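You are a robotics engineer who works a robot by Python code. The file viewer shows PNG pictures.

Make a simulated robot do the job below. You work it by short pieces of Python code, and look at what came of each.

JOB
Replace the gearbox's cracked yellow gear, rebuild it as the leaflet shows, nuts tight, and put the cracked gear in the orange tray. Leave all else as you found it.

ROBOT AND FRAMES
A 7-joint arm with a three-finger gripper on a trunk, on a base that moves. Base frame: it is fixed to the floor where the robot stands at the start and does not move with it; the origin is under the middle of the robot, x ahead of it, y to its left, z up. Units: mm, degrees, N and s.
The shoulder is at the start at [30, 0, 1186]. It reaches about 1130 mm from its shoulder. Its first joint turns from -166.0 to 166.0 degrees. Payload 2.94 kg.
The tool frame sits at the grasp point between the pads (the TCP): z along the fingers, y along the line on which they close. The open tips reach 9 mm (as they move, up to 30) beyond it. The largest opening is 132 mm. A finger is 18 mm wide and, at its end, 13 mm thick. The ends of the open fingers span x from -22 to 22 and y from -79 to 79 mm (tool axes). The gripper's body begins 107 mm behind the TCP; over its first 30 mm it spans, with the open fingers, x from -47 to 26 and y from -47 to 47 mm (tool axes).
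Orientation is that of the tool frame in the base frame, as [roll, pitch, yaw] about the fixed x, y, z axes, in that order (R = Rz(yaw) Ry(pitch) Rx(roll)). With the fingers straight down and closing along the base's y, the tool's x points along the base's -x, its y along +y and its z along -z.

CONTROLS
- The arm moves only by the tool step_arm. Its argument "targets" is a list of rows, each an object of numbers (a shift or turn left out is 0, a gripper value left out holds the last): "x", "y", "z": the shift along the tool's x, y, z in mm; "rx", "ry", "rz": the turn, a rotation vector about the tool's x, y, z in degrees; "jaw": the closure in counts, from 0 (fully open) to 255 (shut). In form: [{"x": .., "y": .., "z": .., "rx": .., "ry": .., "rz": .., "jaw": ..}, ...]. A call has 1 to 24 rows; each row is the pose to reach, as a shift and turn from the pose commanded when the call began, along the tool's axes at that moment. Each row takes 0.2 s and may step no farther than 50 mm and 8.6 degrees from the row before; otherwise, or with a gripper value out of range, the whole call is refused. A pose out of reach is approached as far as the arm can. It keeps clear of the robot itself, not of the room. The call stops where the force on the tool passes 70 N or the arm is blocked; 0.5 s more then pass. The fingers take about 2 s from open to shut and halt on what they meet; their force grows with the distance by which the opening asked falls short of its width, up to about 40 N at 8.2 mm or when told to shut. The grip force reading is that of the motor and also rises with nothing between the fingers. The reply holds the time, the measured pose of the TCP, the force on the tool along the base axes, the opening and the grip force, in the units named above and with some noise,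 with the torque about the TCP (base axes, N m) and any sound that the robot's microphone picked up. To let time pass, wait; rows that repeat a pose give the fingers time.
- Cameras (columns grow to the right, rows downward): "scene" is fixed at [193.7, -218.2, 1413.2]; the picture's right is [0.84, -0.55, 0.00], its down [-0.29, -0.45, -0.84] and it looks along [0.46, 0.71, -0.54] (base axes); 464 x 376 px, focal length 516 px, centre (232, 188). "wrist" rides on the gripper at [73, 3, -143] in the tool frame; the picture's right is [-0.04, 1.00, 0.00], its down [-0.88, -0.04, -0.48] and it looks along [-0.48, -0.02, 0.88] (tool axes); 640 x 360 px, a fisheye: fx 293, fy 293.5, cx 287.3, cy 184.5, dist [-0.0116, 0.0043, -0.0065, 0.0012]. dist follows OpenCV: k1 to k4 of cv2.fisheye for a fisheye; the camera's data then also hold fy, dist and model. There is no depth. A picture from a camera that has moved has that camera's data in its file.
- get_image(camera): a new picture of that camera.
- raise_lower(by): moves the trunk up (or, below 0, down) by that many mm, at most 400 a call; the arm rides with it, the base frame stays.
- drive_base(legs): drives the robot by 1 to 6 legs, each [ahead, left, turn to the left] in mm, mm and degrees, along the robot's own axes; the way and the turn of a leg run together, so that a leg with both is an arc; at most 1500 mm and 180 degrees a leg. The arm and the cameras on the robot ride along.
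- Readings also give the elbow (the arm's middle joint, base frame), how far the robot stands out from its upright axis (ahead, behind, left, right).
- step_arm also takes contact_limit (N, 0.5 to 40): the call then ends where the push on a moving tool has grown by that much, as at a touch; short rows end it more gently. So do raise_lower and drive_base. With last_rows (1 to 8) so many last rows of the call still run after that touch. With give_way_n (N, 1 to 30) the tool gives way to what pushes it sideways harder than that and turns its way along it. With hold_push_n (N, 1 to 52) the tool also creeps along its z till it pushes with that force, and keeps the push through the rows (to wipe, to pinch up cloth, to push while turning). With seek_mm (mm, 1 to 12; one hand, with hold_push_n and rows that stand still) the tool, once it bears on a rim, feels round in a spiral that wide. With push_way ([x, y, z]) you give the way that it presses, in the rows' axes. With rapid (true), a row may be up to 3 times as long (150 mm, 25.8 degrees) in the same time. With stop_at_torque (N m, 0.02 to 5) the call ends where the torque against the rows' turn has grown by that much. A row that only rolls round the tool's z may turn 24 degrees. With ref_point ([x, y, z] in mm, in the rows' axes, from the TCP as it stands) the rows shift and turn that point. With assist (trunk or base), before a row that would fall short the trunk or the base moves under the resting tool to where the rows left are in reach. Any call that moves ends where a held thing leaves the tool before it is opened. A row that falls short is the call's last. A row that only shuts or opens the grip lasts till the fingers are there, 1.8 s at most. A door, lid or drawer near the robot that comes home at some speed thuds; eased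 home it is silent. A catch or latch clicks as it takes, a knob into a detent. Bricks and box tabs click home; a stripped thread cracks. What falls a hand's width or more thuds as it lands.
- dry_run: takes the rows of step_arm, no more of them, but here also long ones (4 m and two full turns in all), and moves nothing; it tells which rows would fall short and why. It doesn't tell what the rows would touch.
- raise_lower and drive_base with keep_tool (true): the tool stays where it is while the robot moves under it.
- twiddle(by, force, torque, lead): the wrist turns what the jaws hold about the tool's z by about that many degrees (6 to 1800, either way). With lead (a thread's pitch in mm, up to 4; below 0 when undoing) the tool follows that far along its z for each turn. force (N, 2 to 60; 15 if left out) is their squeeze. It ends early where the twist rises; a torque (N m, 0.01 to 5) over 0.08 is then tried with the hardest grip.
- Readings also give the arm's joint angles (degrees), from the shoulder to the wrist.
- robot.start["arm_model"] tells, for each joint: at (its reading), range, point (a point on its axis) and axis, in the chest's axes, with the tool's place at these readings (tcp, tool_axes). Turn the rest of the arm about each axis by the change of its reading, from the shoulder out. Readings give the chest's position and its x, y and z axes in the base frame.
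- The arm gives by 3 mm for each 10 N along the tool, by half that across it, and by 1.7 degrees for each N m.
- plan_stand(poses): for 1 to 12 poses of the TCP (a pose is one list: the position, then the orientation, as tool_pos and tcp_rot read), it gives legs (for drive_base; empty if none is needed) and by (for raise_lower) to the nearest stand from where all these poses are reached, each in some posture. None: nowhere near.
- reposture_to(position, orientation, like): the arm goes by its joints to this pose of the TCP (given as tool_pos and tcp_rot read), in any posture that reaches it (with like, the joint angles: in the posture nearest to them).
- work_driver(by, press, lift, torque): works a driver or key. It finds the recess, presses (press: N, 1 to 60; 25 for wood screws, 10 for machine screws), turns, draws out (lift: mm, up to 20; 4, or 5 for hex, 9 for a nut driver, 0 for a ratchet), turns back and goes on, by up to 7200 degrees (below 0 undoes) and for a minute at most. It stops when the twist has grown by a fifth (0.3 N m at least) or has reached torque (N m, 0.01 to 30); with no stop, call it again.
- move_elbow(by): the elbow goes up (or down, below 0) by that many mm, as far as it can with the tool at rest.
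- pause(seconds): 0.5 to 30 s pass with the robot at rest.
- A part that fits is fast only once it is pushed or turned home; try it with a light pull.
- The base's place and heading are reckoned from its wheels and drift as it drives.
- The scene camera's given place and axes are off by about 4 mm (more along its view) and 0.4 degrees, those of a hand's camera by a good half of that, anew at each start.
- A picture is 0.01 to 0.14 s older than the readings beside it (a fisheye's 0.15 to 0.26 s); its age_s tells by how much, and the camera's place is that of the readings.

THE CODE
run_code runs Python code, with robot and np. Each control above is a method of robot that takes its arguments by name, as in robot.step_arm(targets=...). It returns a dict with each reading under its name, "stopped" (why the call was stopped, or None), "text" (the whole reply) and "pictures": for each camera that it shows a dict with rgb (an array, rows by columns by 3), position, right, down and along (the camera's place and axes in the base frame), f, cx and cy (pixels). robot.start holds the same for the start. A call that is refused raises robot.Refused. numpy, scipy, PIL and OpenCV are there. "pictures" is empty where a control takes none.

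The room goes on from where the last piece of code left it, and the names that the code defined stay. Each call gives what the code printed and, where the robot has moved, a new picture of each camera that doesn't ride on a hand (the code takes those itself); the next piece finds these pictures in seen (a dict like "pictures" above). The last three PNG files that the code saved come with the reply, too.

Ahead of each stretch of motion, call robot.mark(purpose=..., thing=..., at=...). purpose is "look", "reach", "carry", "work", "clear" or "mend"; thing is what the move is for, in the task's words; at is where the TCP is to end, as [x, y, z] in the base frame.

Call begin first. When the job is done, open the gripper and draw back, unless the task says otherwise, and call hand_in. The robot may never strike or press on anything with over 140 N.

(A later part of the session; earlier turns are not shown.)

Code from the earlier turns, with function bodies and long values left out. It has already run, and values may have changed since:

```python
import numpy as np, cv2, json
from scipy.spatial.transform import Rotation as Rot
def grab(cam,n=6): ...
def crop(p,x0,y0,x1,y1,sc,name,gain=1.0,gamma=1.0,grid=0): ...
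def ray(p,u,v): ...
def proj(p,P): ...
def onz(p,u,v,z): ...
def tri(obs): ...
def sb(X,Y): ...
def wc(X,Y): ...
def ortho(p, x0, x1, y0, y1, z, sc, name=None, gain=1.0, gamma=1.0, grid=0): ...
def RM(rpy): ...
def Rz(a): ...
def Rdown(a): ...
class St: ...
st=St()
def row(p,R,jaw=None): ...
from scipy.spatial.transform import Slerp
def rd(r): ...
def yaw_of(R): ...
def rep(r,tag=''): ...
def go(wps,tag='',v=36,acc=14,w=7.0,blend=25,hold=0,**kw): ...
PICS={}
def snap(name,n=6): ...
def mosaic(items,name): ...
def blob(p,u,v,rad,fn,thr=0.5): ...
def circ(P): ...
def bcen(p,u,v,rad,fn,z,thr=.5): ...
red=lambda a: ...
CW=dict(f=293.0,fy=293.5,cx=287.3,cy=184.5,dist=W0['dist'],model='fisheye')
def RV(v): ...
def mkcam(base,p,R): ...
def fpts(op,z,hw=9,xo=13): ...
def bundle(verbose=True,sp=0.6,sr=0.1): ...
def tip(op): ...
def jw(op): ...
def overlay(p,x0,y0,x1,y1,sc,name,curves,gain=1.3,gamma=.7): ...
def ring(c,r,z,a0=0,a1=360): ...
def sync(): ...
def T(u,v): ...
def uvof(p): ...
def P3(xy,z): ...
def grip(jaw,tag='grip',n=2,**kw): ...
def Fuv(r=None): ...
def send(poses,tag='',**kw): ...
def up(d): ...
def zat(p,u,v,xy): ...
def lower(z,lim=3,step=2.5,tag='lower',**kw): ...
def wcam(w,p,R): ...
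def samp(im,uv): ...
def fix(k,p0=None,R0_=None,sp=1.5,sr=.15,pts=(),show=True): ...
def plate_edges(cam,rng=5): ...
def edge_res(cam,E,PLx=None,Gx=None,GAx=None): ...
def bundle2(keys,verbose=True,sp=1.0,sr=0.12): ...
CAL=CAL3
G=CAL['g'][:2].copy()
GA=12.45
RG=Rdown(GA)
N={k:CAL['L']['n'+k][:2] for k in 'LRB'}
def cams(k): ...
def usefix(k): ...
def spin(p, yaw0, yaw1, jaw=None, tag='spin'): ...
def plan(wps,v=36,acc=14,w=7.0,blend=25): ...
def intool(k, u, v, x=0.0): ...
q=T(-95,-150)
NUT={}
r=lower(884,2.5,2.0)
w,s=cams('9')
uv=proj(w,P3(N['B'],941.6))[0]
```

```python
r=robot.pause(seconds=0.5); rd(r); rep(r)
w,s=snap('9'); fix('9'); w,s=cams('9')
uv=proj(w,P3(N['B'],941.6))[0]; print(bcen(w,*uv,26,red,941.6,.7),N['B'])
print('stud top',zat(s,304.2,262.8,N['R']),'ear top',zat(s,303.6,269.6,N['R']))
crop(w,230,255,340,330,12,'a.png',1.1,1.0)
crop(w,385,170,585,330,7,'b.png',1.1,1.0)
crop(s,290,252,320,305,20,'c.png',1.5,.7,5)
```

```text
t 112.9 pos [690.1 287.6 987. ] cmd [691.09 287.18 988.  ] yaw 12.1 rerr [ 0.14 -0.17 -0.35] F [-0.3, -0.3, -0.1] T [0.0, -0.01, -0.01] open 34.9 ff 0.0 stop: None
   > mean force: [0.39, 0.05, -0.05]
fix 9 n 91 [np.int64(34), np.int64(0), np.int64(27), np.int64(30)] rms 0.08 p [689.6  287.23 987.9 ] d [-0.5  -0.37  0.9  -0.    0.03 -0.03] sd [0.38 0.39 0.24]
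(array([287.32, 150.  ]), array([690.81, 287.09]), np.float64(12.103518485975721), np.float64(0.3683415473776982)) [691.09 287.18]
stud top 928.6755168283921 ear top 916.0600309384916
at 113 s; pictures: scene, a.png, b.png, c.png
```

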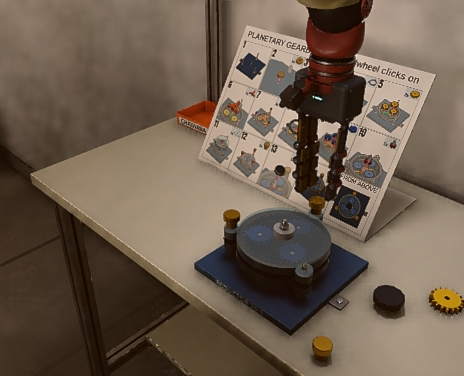

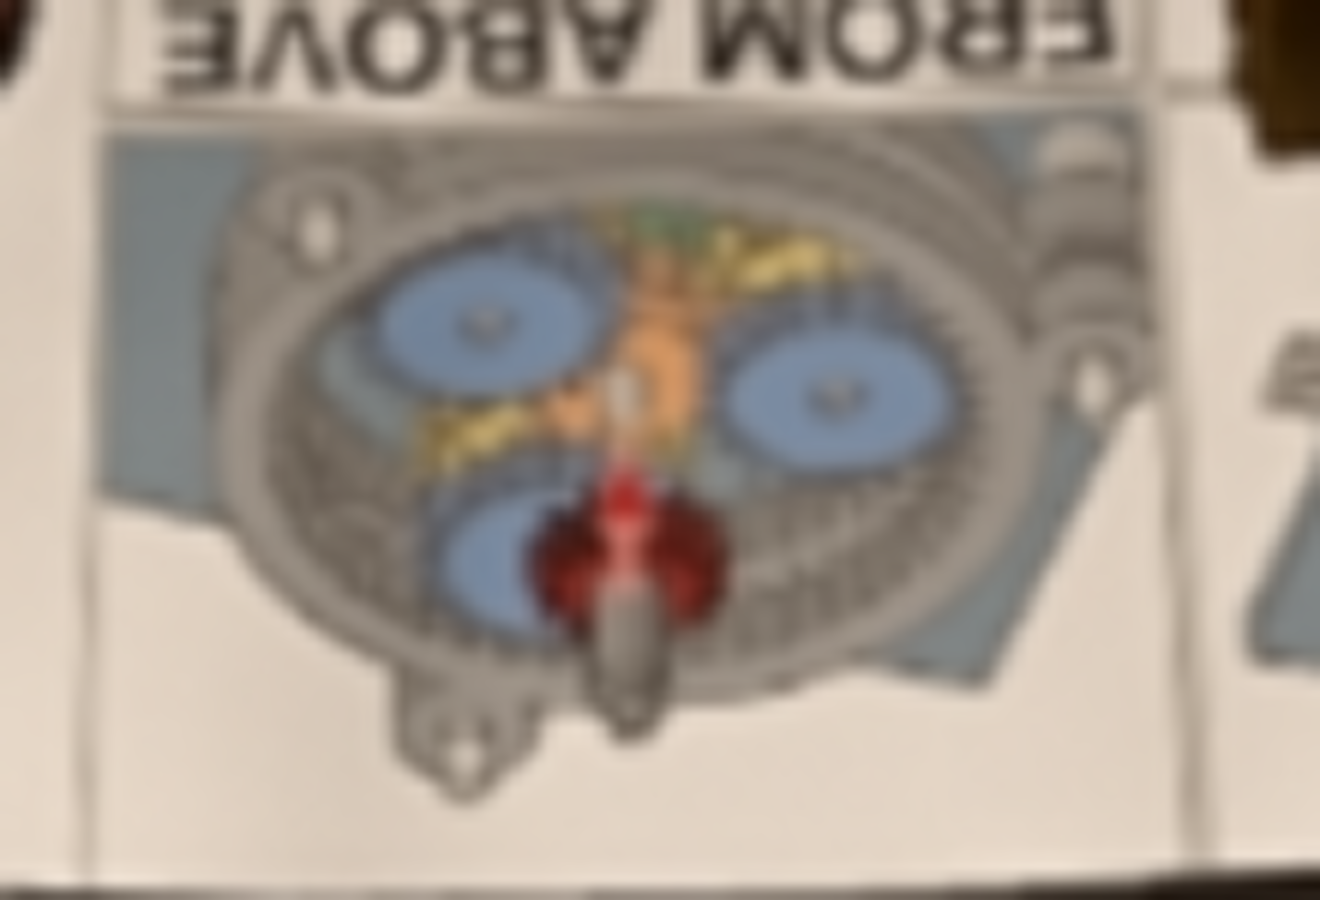

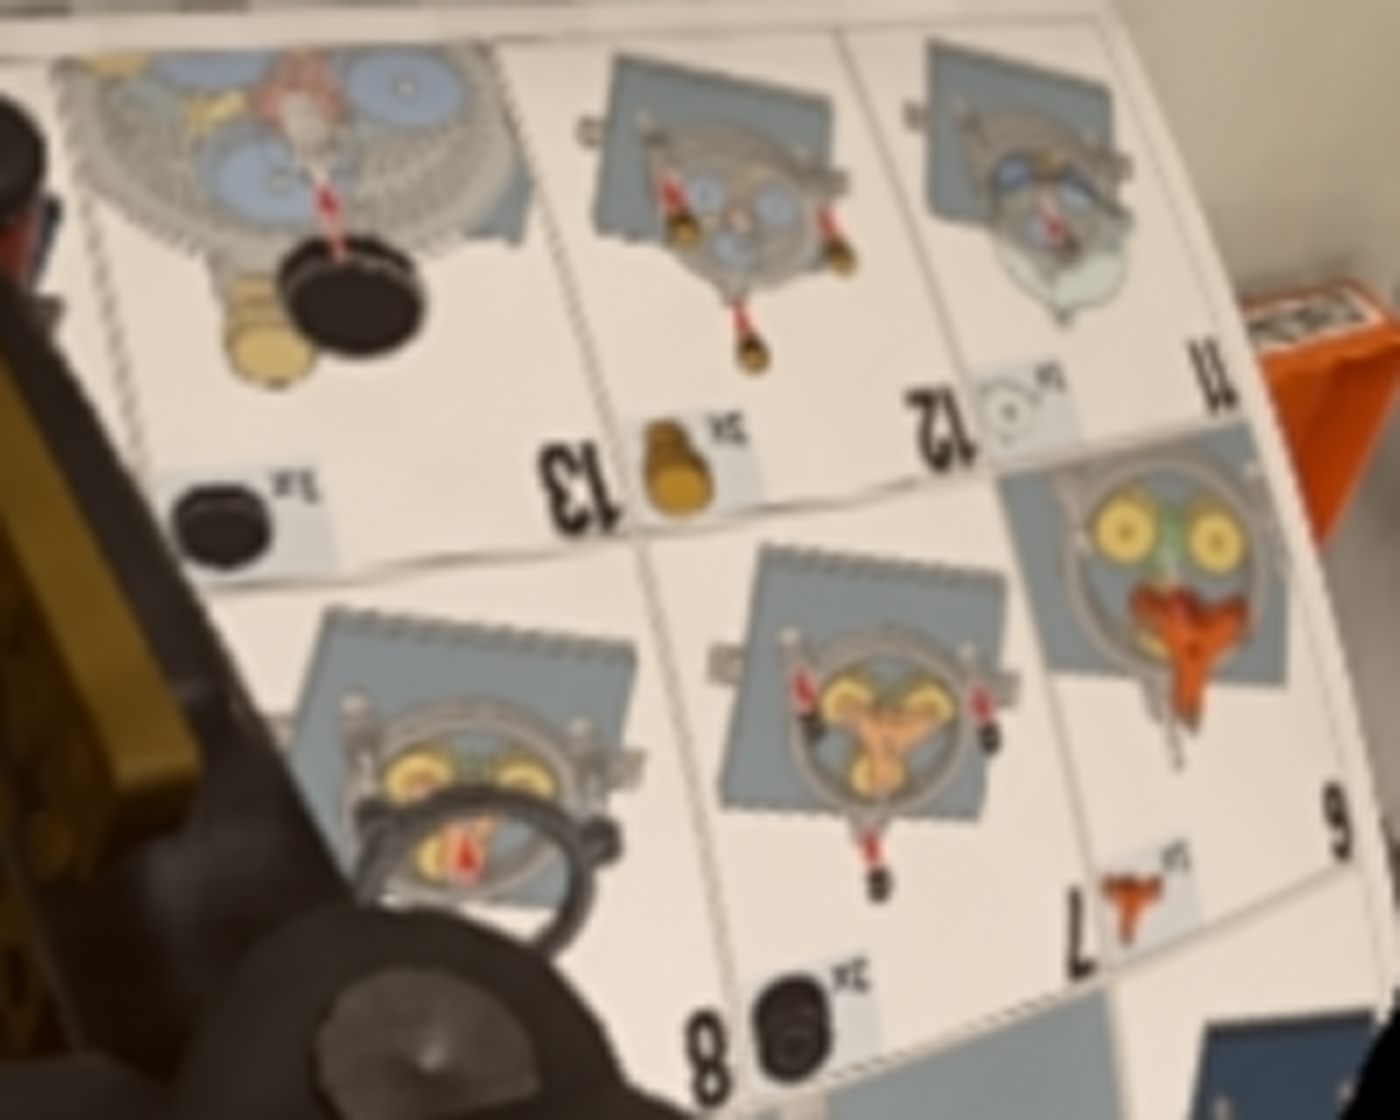

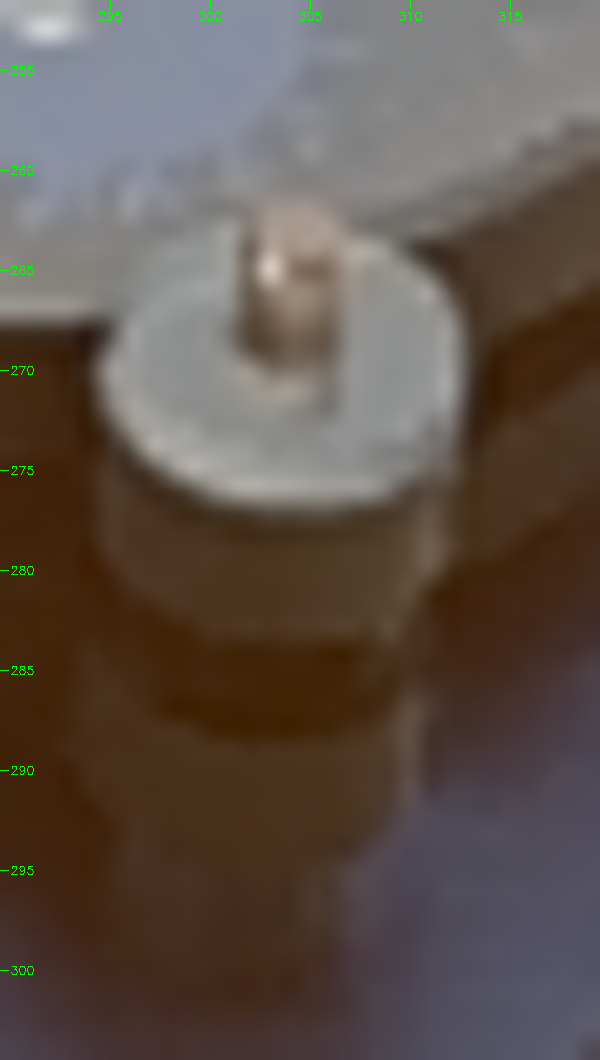

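```python
usefix('9')
go([(P3(N['B'],975),RG,jw(34)),(P3(N['B'],961),RG,jw(33))],'down',v=18,acc=10)
robot.mark(purpose='work',thing='back nut',at=[*N['B'],968])
r=robot.twiddle(by=-1440,force=20,torque=0.8,lead=-1.5); rd(r); rep(r,'tw')
w,s=snap('10'); fix('10'); w,s=cams('10'); print(r['joint angles'])
crop(w,0,0,640,360,2,'a.png',1.1,.85)
```

```text
down t 114.4 pos [692.3 288.  960.3] cmd [691.09 287.18 961.  ] yaw 12.7 rerr [-0.28  0.35  0.25] F [0.1, 0.4, -0.2] T [0.0, 0.01, -0.02] open 33.1 ff 0.1 stop: None
   > joints allow a turn about the tool's z of: [160.0, -180.0]
tw t 175.7 pos [691.9 286.5 963.3] cmd [691.09 287.18 961.  ] yaw 172.7 rerr [ -0.98  -0.33 160.25] F [0.0, -0.8, -0.6] T [-0.01, 0.0, 0.02] open 38.2 ff 0.1 stop: None
   > mean force: [0.6, 0.28, -0.09]
   > fingers rolled: -880.0
   > strokes: 6
fix 10 n 127 [np.int64(63), np.int64(0), np.int64(20), np.int64(44)] rms 0.07 p [690.77 287.41 963.84] d [-1.13  0.91  0.54  0.01 -0.04  0.01] sd [0.26 0.37 0.26]
[-23.4, 36.7, 23.4, 65.0, -0.1, 53.9, -149.3]
at 176 s; pictures: scene, a.png
```

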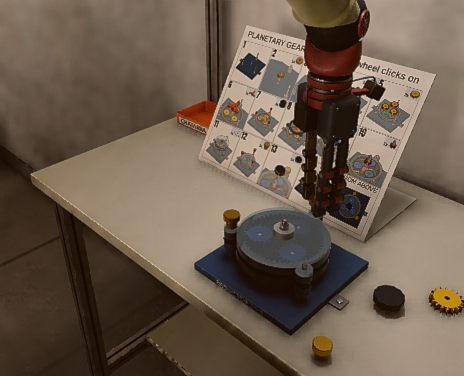

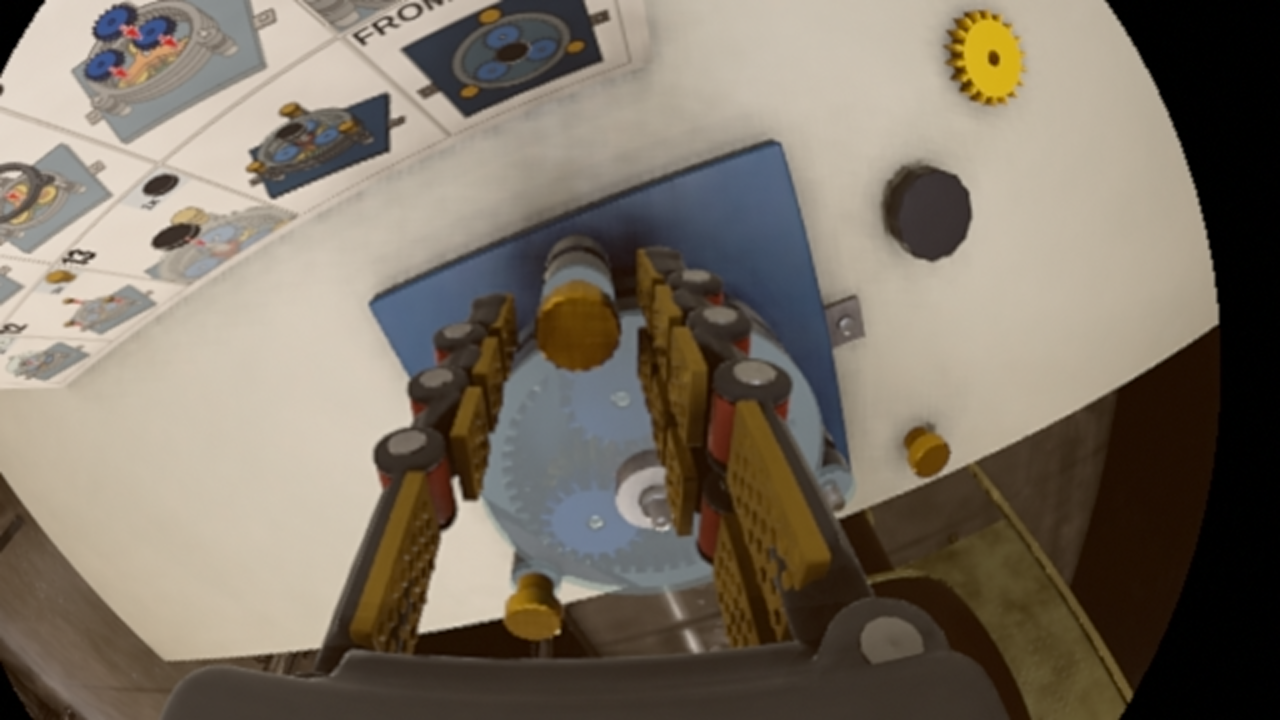

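```python
usefix('10'); st.jaw=jw(38)
spin(P3(N['B'],964.3),yaw_of(st.R),GA,jw(33))
r=robot.twiddle(by=-1440,force=20,lead=-1.5); rd(r); rep(r,'tw')
w,s=snap('11'); fix('11'); w,s=cams('11'); print(r['joint angles'])
crop(w,0,0,640,360,2,'a.png',1.1,.85)
```

```text
spin t 178.0 pos [693.2 286.6 964.9] cmd [691.09 287.18 964.3 ] yaw 12.3 rerr [-0.02  0.1  -0.15] F [-0.3, -0.4, -0.2] T [0.0, -0.04, 0.02] open 33.1 ff 0.0 stop: None
   > joints allow a turn about the tool's z of: [160.0, -180.0]
tw t 198.9 pos [691.  286.  968.7] cmd [691.09 287.18 964.3 ] yaw 172.3 rerr [  0.01  -0.28 159.85] F [-0.3, 0.0, -0.9] T [0.02, 0.04, -0.02] open 25.6 ff 39.9 stop: it has come off its thread and is still held
   > fingers rolled: -340.0
   > strokes: 3
   > stopped: it has come off its thread and is still held
fix 11 n 128 [np.int64(63), np.int64(1), np.int64(19), np.int64(45)] rms 0.06 p [690.93 286.55 969.69] d [-0.07  0.55  0.99 -0.01 -0.03 -0.07] sd [0.29 0.38 0.26]
[-23.3, 36.7, 23.0, 64.7, 0.3, 55.1, -149.2]
at 199 s; pictures: scene, a.png
```

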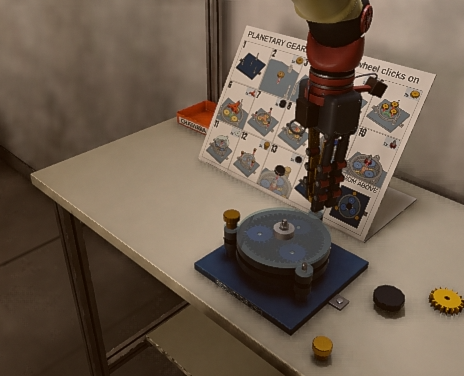

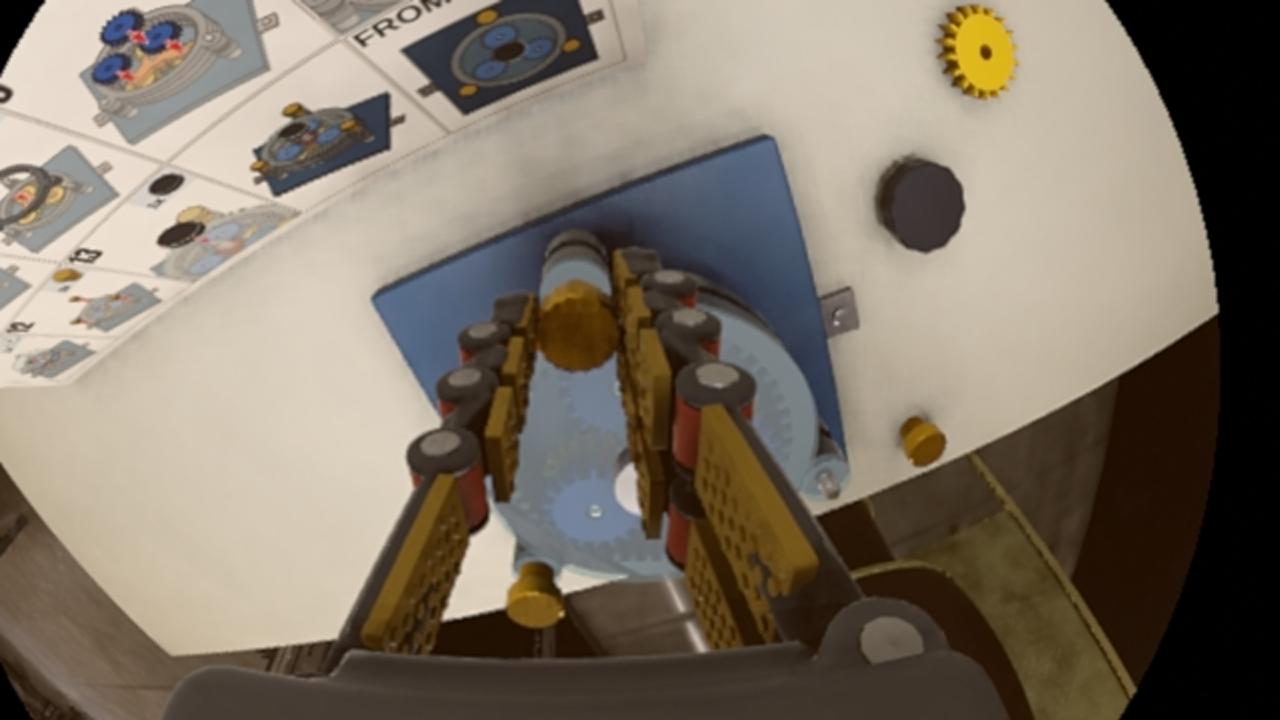

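```python
usefix('11'); st.jaw=None
q=T(85,150)
robot.mark(purpose='carry',thing='back nut',at=[*q,890])
go([(up(22),st.R),(P3(T(80,115),985),Rdown(125)),(P3(q,945),Rdown(102.45)),(P3(q,897),Rdown(102.45))],'carry',w=8)
r=lower(884,2.5,2.0)
w,s=snap('12'); fix('12'); w,s=cams('12')
crop(w,130,40,450,300,4,'a.png',1.2,.8,10)
```

```text
carry t 202.1 pos [660.3 434.  897.1] cmd [660.83 434.16 897.  ] yaw 102.6 rerr [ 0.16 -0.27  0.15] F [0.1, -1.1, -0.7] T [0.0, 0.02, 0.02] open 25.6 ff 39.6 stop: None
   > joints allow a turn about the tool's z of: [240.0, -100.0]
lower t 203.9 pos [660.6 434.  890.9] cmd [660.83 434.16 890.9 ] yaw 102.6 rerr [ 0.26 -0.25  0.15] F [1.0, 0.3, -0.1] T [0.0, 0.0, 0.0] open 25.6 ff 40.0 stop: stopped in row 6: the force on the tool changed by as much as was asked; the commanded pose now lies on the row's line, as far along as the tool got
   > joints allow a turn about the tool's z of: [240.0, -100.0]
   > stopped in row 6: the force on the tool changed by as much as was asked; the commanded pose now lies on the row's line, as far along as the tool got
fix 12 n 66 [np.int64(13), np.int64(3), np.int64(50), np.int64(0)] rms 0.08 p [660.96 433.89 890.76] d [ 0.36 -0.11 -0.14 -0.    0.01 -0.12] sd [0.15 0.14 0.56]
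at 204 s; pictures: scene, a.png
```

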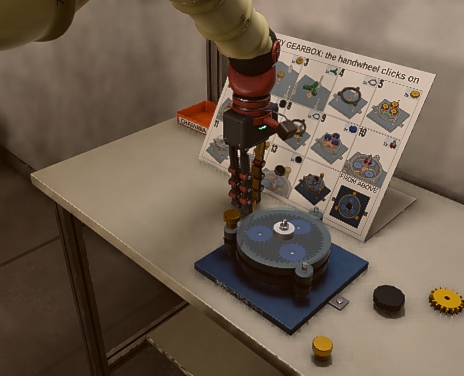

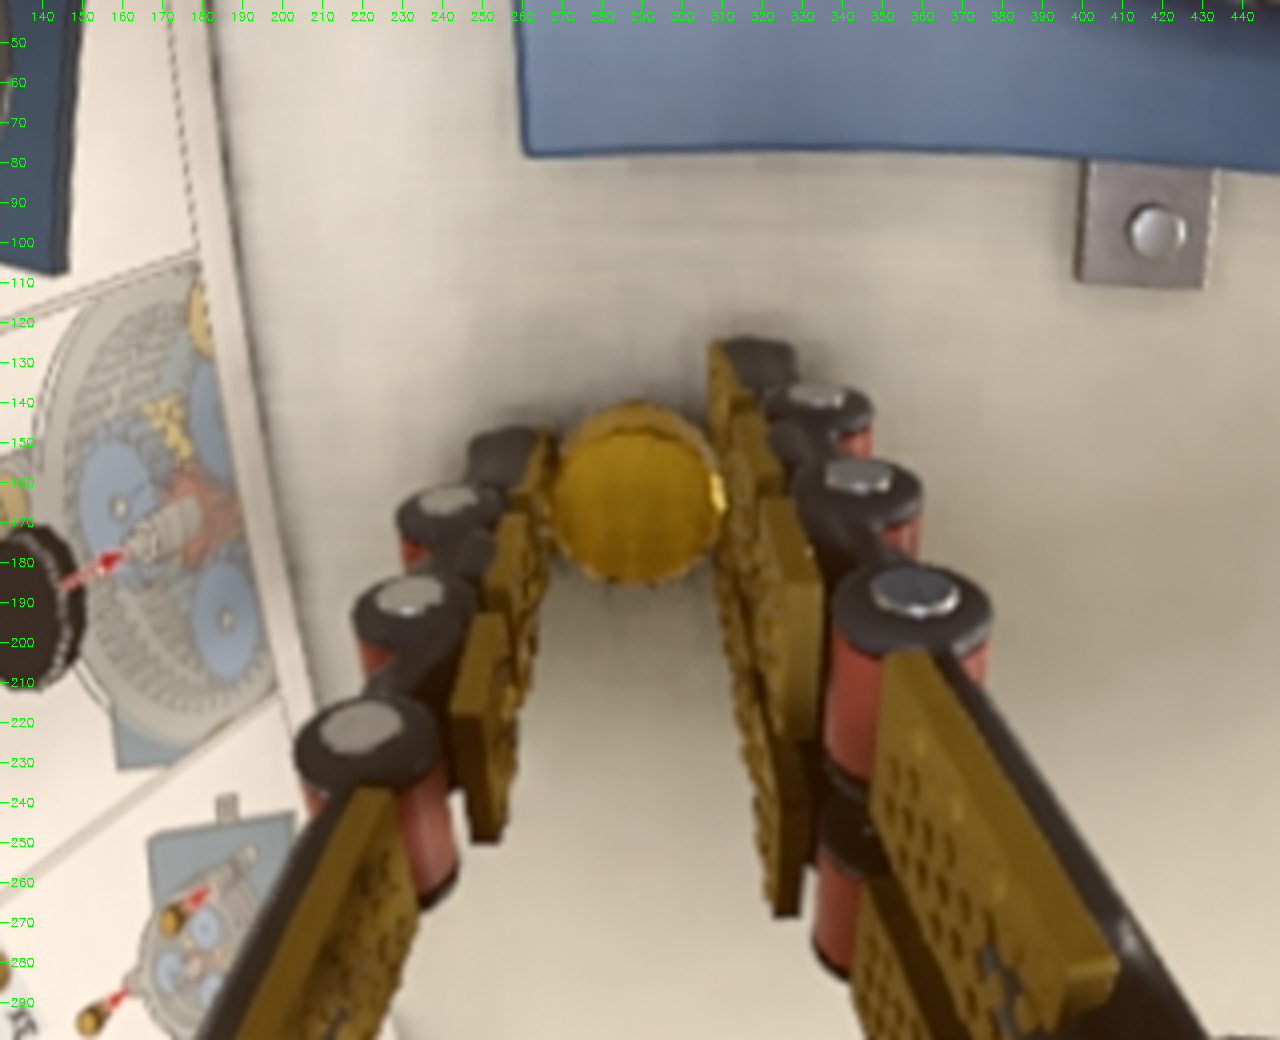

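```python
usefix('12'); NUT['B']=(st.p.copy(),st.R.copy())
robot.mark(purpose='clear',thing='back nut',at=list(up(30)))
grip(jw(35),'open',n=1)
robot.mark(purpose='reach',thing='left nut',at=[*N['L'],961])
go([(up(22),st.R),(P3(T(60,140),985),Rdown(75)),(P3(N['L'],988),RG)],'to nut',blend=35,w=8,hold=1)
w,s=snap('13'); p,R=fix('13'); w,s=cams('13')
crop(w,0,0,640,360,2,'a.png',1.1,.85)
uv=proj(w,P3(N['L'],941.6))[0]; b=bcen(w,*uv,26,red,941.6,.7); print(b,N['L'])
if np.linalg.norm(b[1]-N['L'])<1 and np.linalg.norm(p-st.p)<3:
    usefix('13')
    go([(P3(N['L'],975),RG,jw(34)),(P3(N['L'],961),RG,jw(33))],'down',v=18,acc=10)
    robot.mark(purpose='work',thing='left nut',at=[*N['L'],968])
    r=robot.twiddle(by=-1440,force=20,torque=0.8,lead=-1.5); rd(r); rep(r,'tw')
    w,s=snap('14'); fix('14'); w,s=cams('14'); print(r['joint angles'])
    crop(w,0,0,640,360,2,'b.png',1.1,.85)
```

```text
open t 204.6 pos [660.9 433.9 890.5] cmd [660.96 433.89 890.76] yaw 102.6 rerr [-0.12  0.07  0.12] F [-0.6, 0.4, 0.4] T [-0.01, -0.02, 0.0] open 35.3 ff 0.1 stop: None
   > mean force: [-0.21, 0.19, 0.09]
   > joints allow a turn about the tool's z of: [240.0, -100.0]
to nut t 208.0 pos [554.4 331.6 988. ] cmd [554.28 330.52 988.  ] yaw 12.5 rerr [-0.   -0.    0.05] F [0.4, -0.2, -0.5] T [-0.01, 0.02, -0.06] open 35.3 ff 0.0 stop: None
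   > joints allow a turn about the tool's z of: [150.0, -190.0]
fix 13 n 130 [np.int64(28), np.int64(55), np.int64(20), np.int64(27)] rms 0.09 p [554.47 331.99 988.05] d [0.07 0.39 0.05 0.04 0.22 0.06] sd [0.41 0.39 0.4 ]
(array([285.77, 148.14]), array([554.28, 330.5 ]), np.float64(12.346631796053286), np.float64(0.34998156442169)) [554.28 330.52]
down t 209.5 pos [554.7 330.5 961.2] cmd [554.28 330.52 961.  ] yaw 12.5 rerr [-0.17 -0.14  0.05] F [-0.2, 0.0, -0.2] T [-0.03, 0.01, -0.02] open 33.0 ff 0.1 stop: None
   > joints allow a turn about the tool's z of: [150.0, -190.0]
tw t 283.3 pos [555.2 330.2 965.7] cmd [554.28 330.52 961.  ] yaw -177.5 rerr [  0.48  -0.24 170.05] F [0.6, 0.0, -1.1] T [-0.02, -0.01, -0.01] open 38.6 ff 0.1 stop: None
   > mean force: [-0.31, 0.23, -0.18]
   > fingers rolled: -1070.0
   > strokes: 7
fix 14 n 70 [np.int64(0), np.int64(29), np.int64(28), np.int64(13)] rms 0.17 p [555.26 331.22 965.21] d [ 0.06  1.02 -0.49 -0.15  0.02 -0.17] sd [0.48 0.55 0.56]
[-32.0, 22.1, 30.6, 81.3, 0.5, 45.7, -150.8]
at 283 s; pictures: scene, a.png, b.png
```

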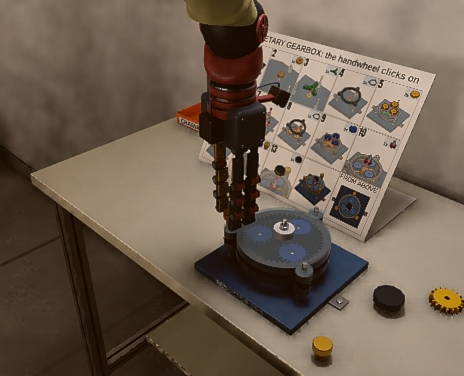

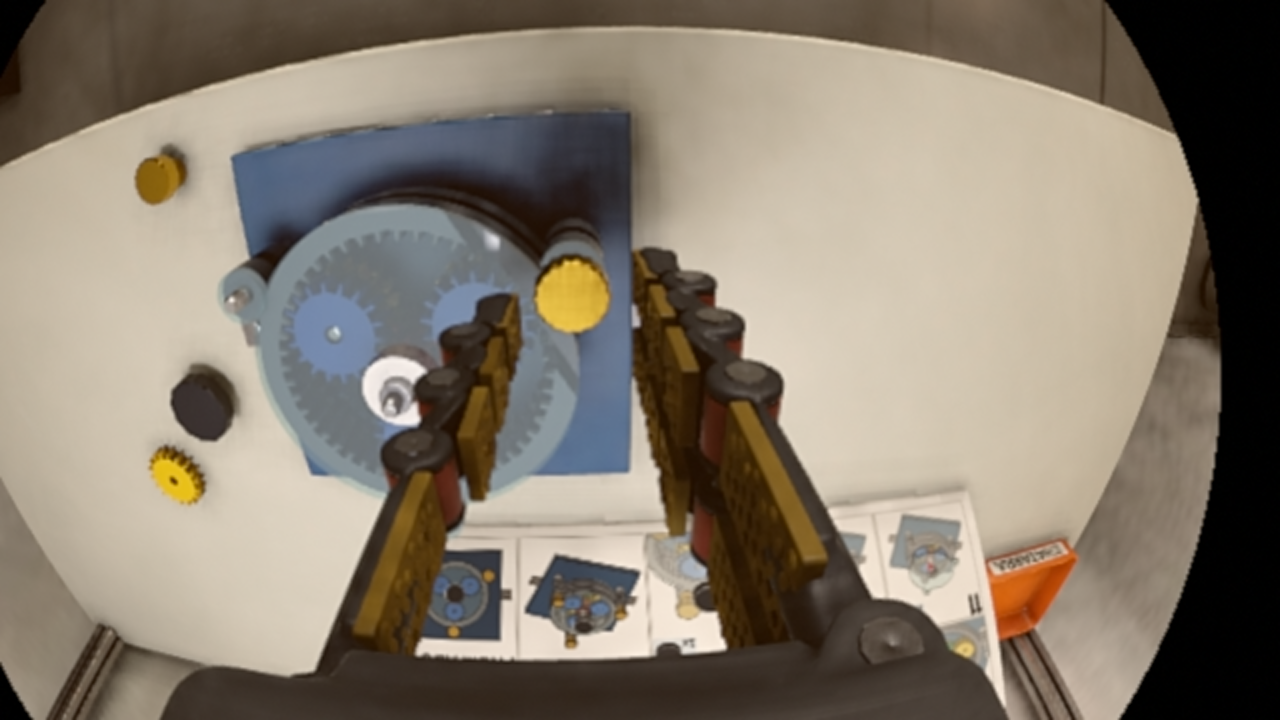

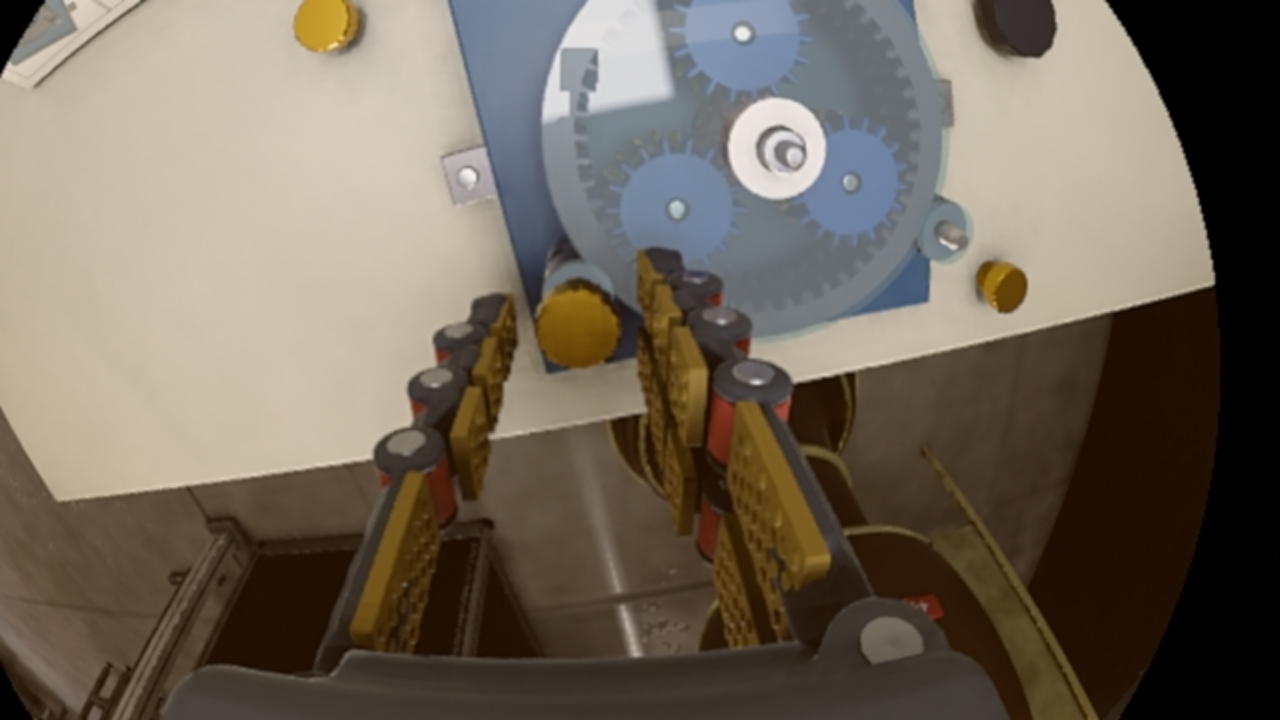

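```python
usefix('14'); st.jaw=jw(38)
spin(P3(N['L'],965.3),yaw_of(st.R)%360,GA,jw(33))
r=robot.twiddle(by=-720,force=20,lead=-1.5); rd(r); rep(r,'tw')
w,s=snap('15'); fix('15'); w,s=cams('15'); print(r['joint angles'])
crop(w,0,0,640,360,2,'a.png',1.1,.85)
```

```text
spin t 285.5 pos [553.5 330.5 966.5] cmd [554.28 330.52 965.3 ] yaw 12.4 rerr [ 0.04 -0.2  -0.05] F [0.2, -0.1, 0.4] T [0.0, -0.01, 0.0] open 33.3 ff 0.1 stop: None
   > joints allow a turn about the tool's z of: [150.0, -190.0]
tw t 294.4 pos [555.3 330.  970.9] cmd [554.28 330.52 965.3 ] yaw -177.4 rerr [ -0.11  -0.32 170.15] F [0.2, -0.6, -0.6] T [0.04, 0.0, 0.0] open 25.2 ff 39.9 stop: it has come off its thread and is still held
   > fingers rolled: -170.0
   > strokes: 2
   > stopped: it has come off its thread and is still held
fix 15 n 73 [np.int64(0), np.int64(30), np.int64(28), np.int64(15)] rms 0.16 p [554.46 330.59 970.87] d [-0.84  0.59 -0.03 -0.12  0.02 -0.16] sd [0.48 0.47 0.5 ]
[-32.1, 21.5, 30.6, 81.5, 0.2, 45.8, -150.7]
at 294 s; pictures: scene, a.png
```

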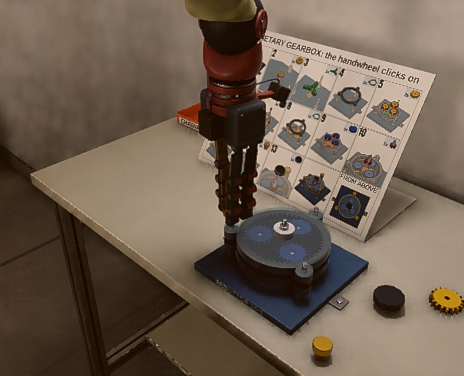

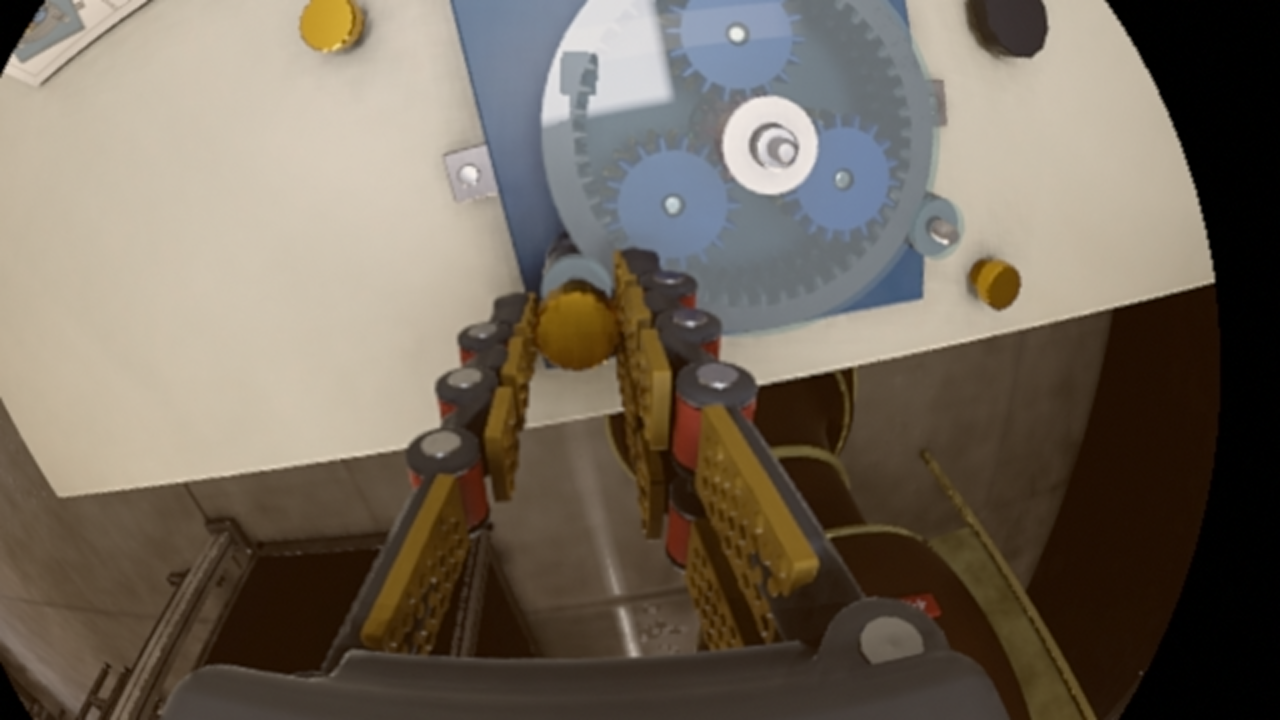

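```python
usefix('15'); st.jaw=None
q=T(-95,150)
robot.mark(purpose='carry',thing='left nut',at=[*q,890])
go([(up(22),st.R),(P3(T(-85,135),985),Rdown(130)),(P3(q,945),Rdown(102.45)),(P3(q,897),Rdown(102.45))],'carry',w=8)
r=lower(884,2.5,2.0)
w,s=snap('16'); fix('16'); w,s=cams('16')
crop(w,130,40,450,300,4,'a.png',1.2,.8,10)
if r['stopped'] and 887<st.p[2]<893:
    usefix('16'); NUT['L']=(st.p.copy(),st.R.copy())
    robot.mark(purpose='clear',thing='left nut',at=list(up(30)))
    grip(jw(35),'open',n=1)
    robot.mark(purpose='reach',thing='cover',at=[*G,950])
    go([(up(22),st.R,jw(35)),(P3(T(-85,135),980),Rdown(75),jw(40)),(P3(G,988),RG,jw(44))],'to cover',blend=35,w=8,hold=1)
    w,s=snap('17'); p,R=fix('17'); w,s=cams('17')
    overlay(w,160,20,420,260,5,'b.png',[(ring(G,16,930),(0,255,0))]+[(ring(N[k],3.7,928),(0,255,0)) for k in N],1.1,.9)
    overlay(s,215,190,340,300,10,'c.png',[(ring(G,16,930),(0,255,0)),(ring(G,16,918.5,150,310),(0,255,0))],1.4,.7)
```

```text
carry t 297.9 pos [485.  396.2 898.5] cmd [485.07 395.35 897.  ] yaw 102.8 rerr [0.29 0.07 0.35] F [-0.6, -0.4, -1.1] T [0.01, -0.02, -0.02] open 25.2 ff 40.3 stop: None
   > joints allow a turn about the tool's z of: [230.0, -110.0]
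lower t 299.4 pos [485.3 394.3 891.4] cmd [485.07 395.35 891.4 ] yaw 102.8 rerr [-0.1  -0.02  0.35] F [-1.0, 0.2, -0.1] T [0.01, 0.05, 0.01] open 25.2 ff 39.9 stop: stopped in row 5: the force on the tool changed by as much as was asked; the commanded pose now lies on the row's line, as far along as the tool got
   > joints allow a turn about the tool's z of: [230.0, -110.0]
   > stopped in row 5: the force on the tool changed by as much as was asked; the commanded pose now lies on the row's line, as far along as the tool got
fix 16 n 64 [np.int64(13), np.int64(1), np.int64(50), np.int64(0)] rms 0.10 p [485.34 394.01 891.65] d [ 0.04 -0.29  0.25  0.01 -0.01 -0.02] sd [0.57 0.24 0.7 ]
open t 300.4 pos [485.1 394.3 891.5] cmd [485.34 394.01 891.65] yaw 102.8 rerr [-0.01  0.01  0.02] F [-0.1, 0.3, 0.2] T [-0.02, 0.05, 0.0] open 35.4 ff 0.0 stop: None
   > mean force: [-0.02, 0.05, -0.24]
   > joints allow a turn about the tool's z of: [230.0, -110.0]
to cover t 304.1 pos [609.8 270.4 986.5] cmd [610.17 269.36 988.  ] yaw 12.6 rerr [-0.   -0.    0.15] F [0.4, -0.9, -0.7] T [0.01, 0.01, 0.02] open 58.2 ff 0.1 stop: None
   > joints allow a turn about the tool's z of: [160.0, -180.0]
fix 17 n 135 [np.int64(15), np.int64(62), np.int64(25), np.int64(33)] rms 0.15 p [608.89 270.4  987.05] d [-0.91  0.    0.55 -0.01 -0.02  0.03] sd [0.29 0.39 0.19]
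at 304 s; pictures: scene, a.png, b.png, c.png
```

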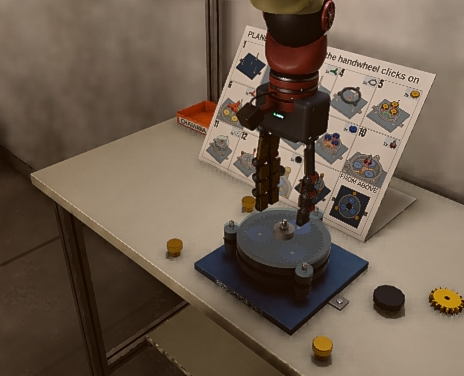

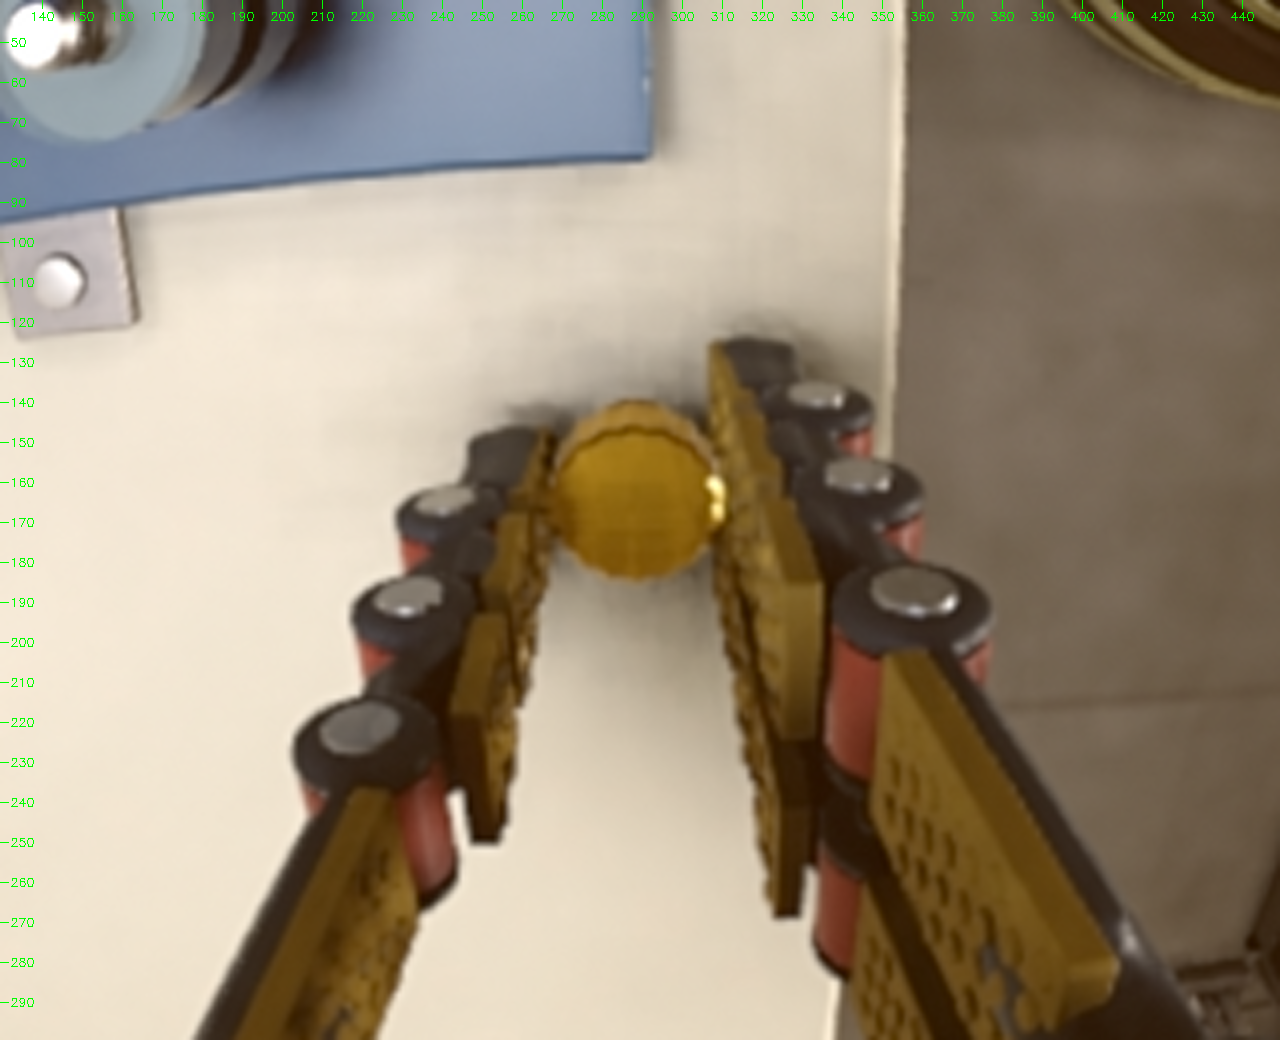

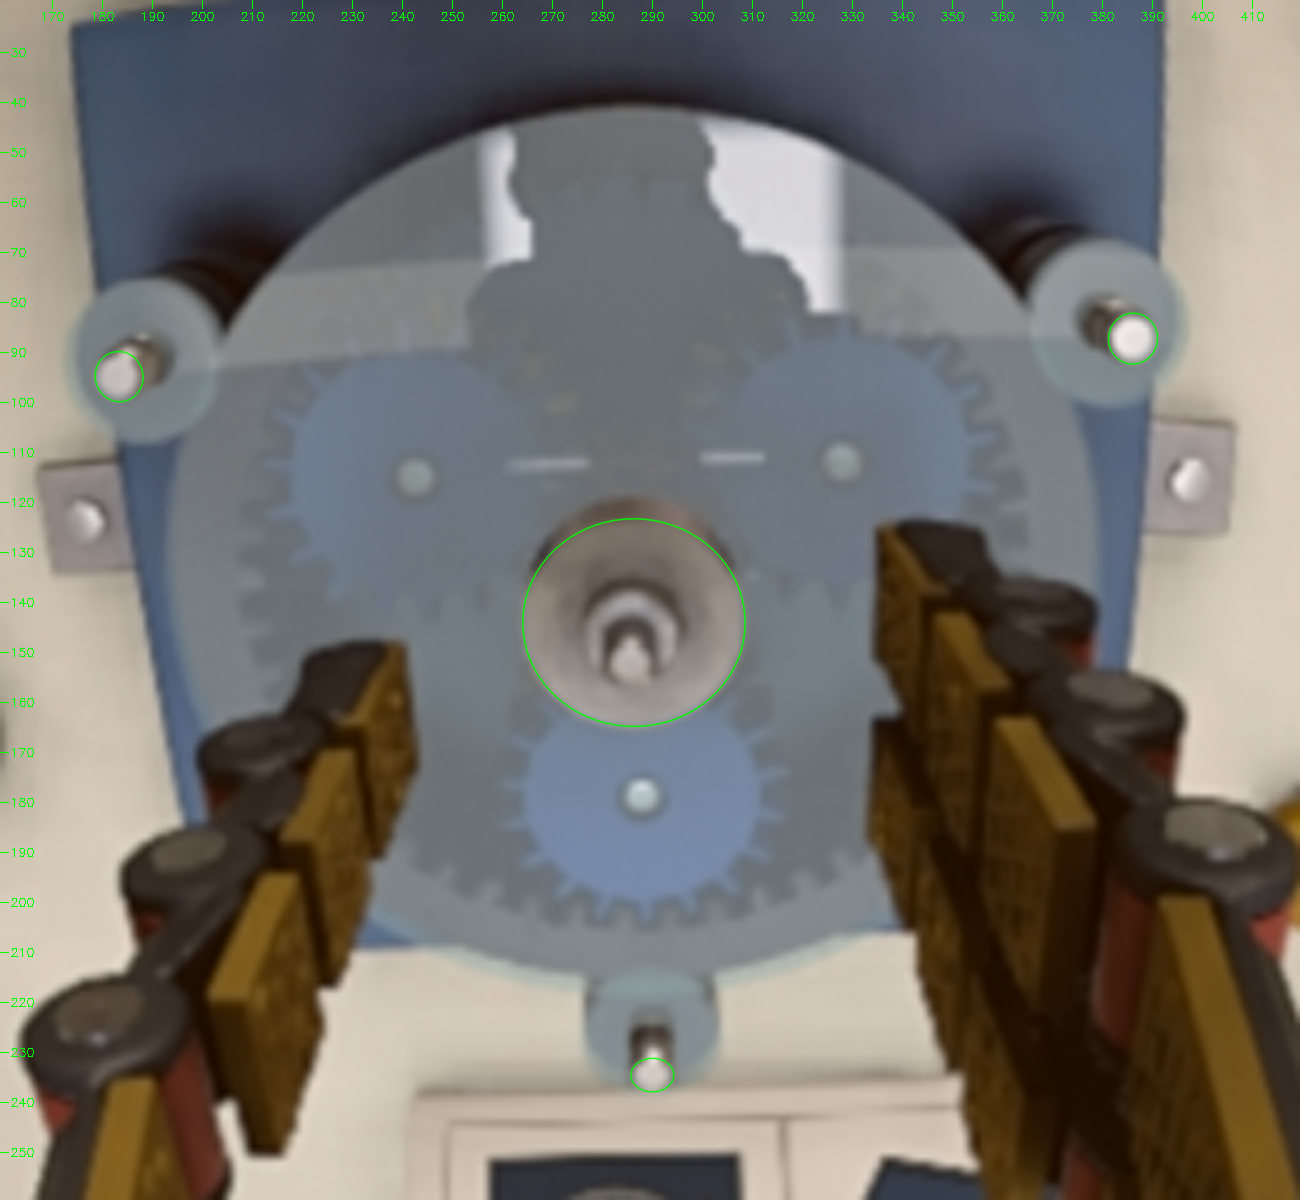

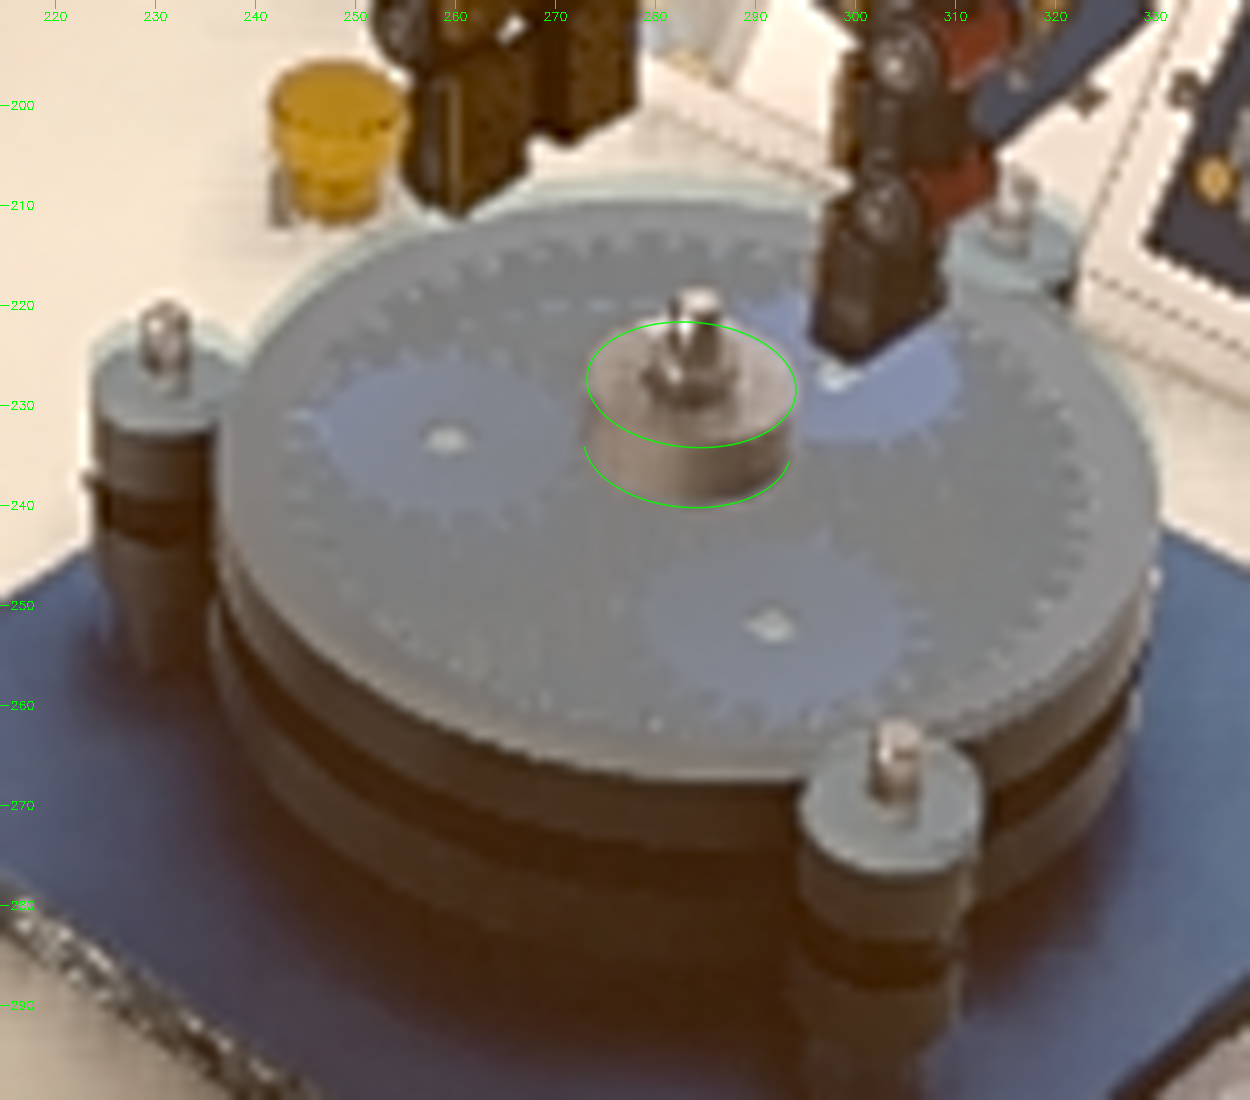

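```python
_plan=plan
def plan(wps,v=36,acc=14,w=7.0,blend=25):
    # the jaw is ordered in whole steps at the start of a leg (small steps make it go by way of a wider opening)
    out=_plan([(q[0],q[1]) for q in wps],v,acc,w,blend)
    P=[st.p]+[np.array(q[0],float) for q in wps]; res=[]; leg=0; cur=None
    for (p,R,_) in out:
        while leg<len(wps)-1:
            d=P[leg+1]-P[leg]; d2=P[leg+2]-P[leg+1]
            def dist(a,d): t=np.clip((p-a)@d/max(d@d,1e-9),0,1); return np.linalg.norm(a+t*d-p)
            if dist(P[leg+1],d2)<dist(P[leg],d)-1e-6: leg+=1
            else: break
        j=wps[leg][2] if len(wps[leg])>2 else None
        if j is not None: cur=j
        res.append((p,R,cur))
    return res
usefix('17')
go([(P3(G,970),RG,jw(42)),(P3(G,951.2),RG)],'down',v=18,acc=10,hold=1)
r=grip(jw(20),n=3); print(Fuv())
w,s=snap('18'); p,R=fix('18'); w,s=cams('18')
overlay(w,140,20,440,280,4,'b.png',[(ring(G,16,930.5),(0,255,0))]+[(ring(N[k],3.7,928),(0,255,0)) for k in N],1.1,.9)
crop(s,215,170,340,300,9,'c.png',1.4,.7)
```

```text
down t 305.9 pos [610.8 268.3 950.3] cmd [610.17 269.36 951.2 ] yaw 12.1 rerr [ 0.22 -0.06 -0.35] F [0.3, 0.4, -1.1] T [-0.01, 0.01, -0.01] open 41.9 ff 0.1 stop: None
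   > joints allow a turn about the tool's z of: [160.0, -180.0]
grip t 307.5 pos [610.7 268.3 950.5] cmd [610.17 269.36 951.2 ] yaw 12.0 rerr [ 0.22 -0.06 -0.45] F [0.5, -1.1, -0.8] T [0.03, 0.03, -0.06] open 30.7 ff 39.0 stop: None
   > mean force: [0.09, -0.24, 0.14]
   > joints allow a turn about the tool's z of: [160.0, -180.0]
[ 0.04 -0.25  0.14]
fix 18 n 125 [np.int64(0), np.int64(44), np.int64(41), np.int64(40)] rms 0.10 p [610.16 269.02 951.92] d [-0.54  0.72  1.42  0.01 -0.01 -0.07] sd [0.21 0.34 0.16]
at 308 s; pictures: scene, b.png, c.png
```

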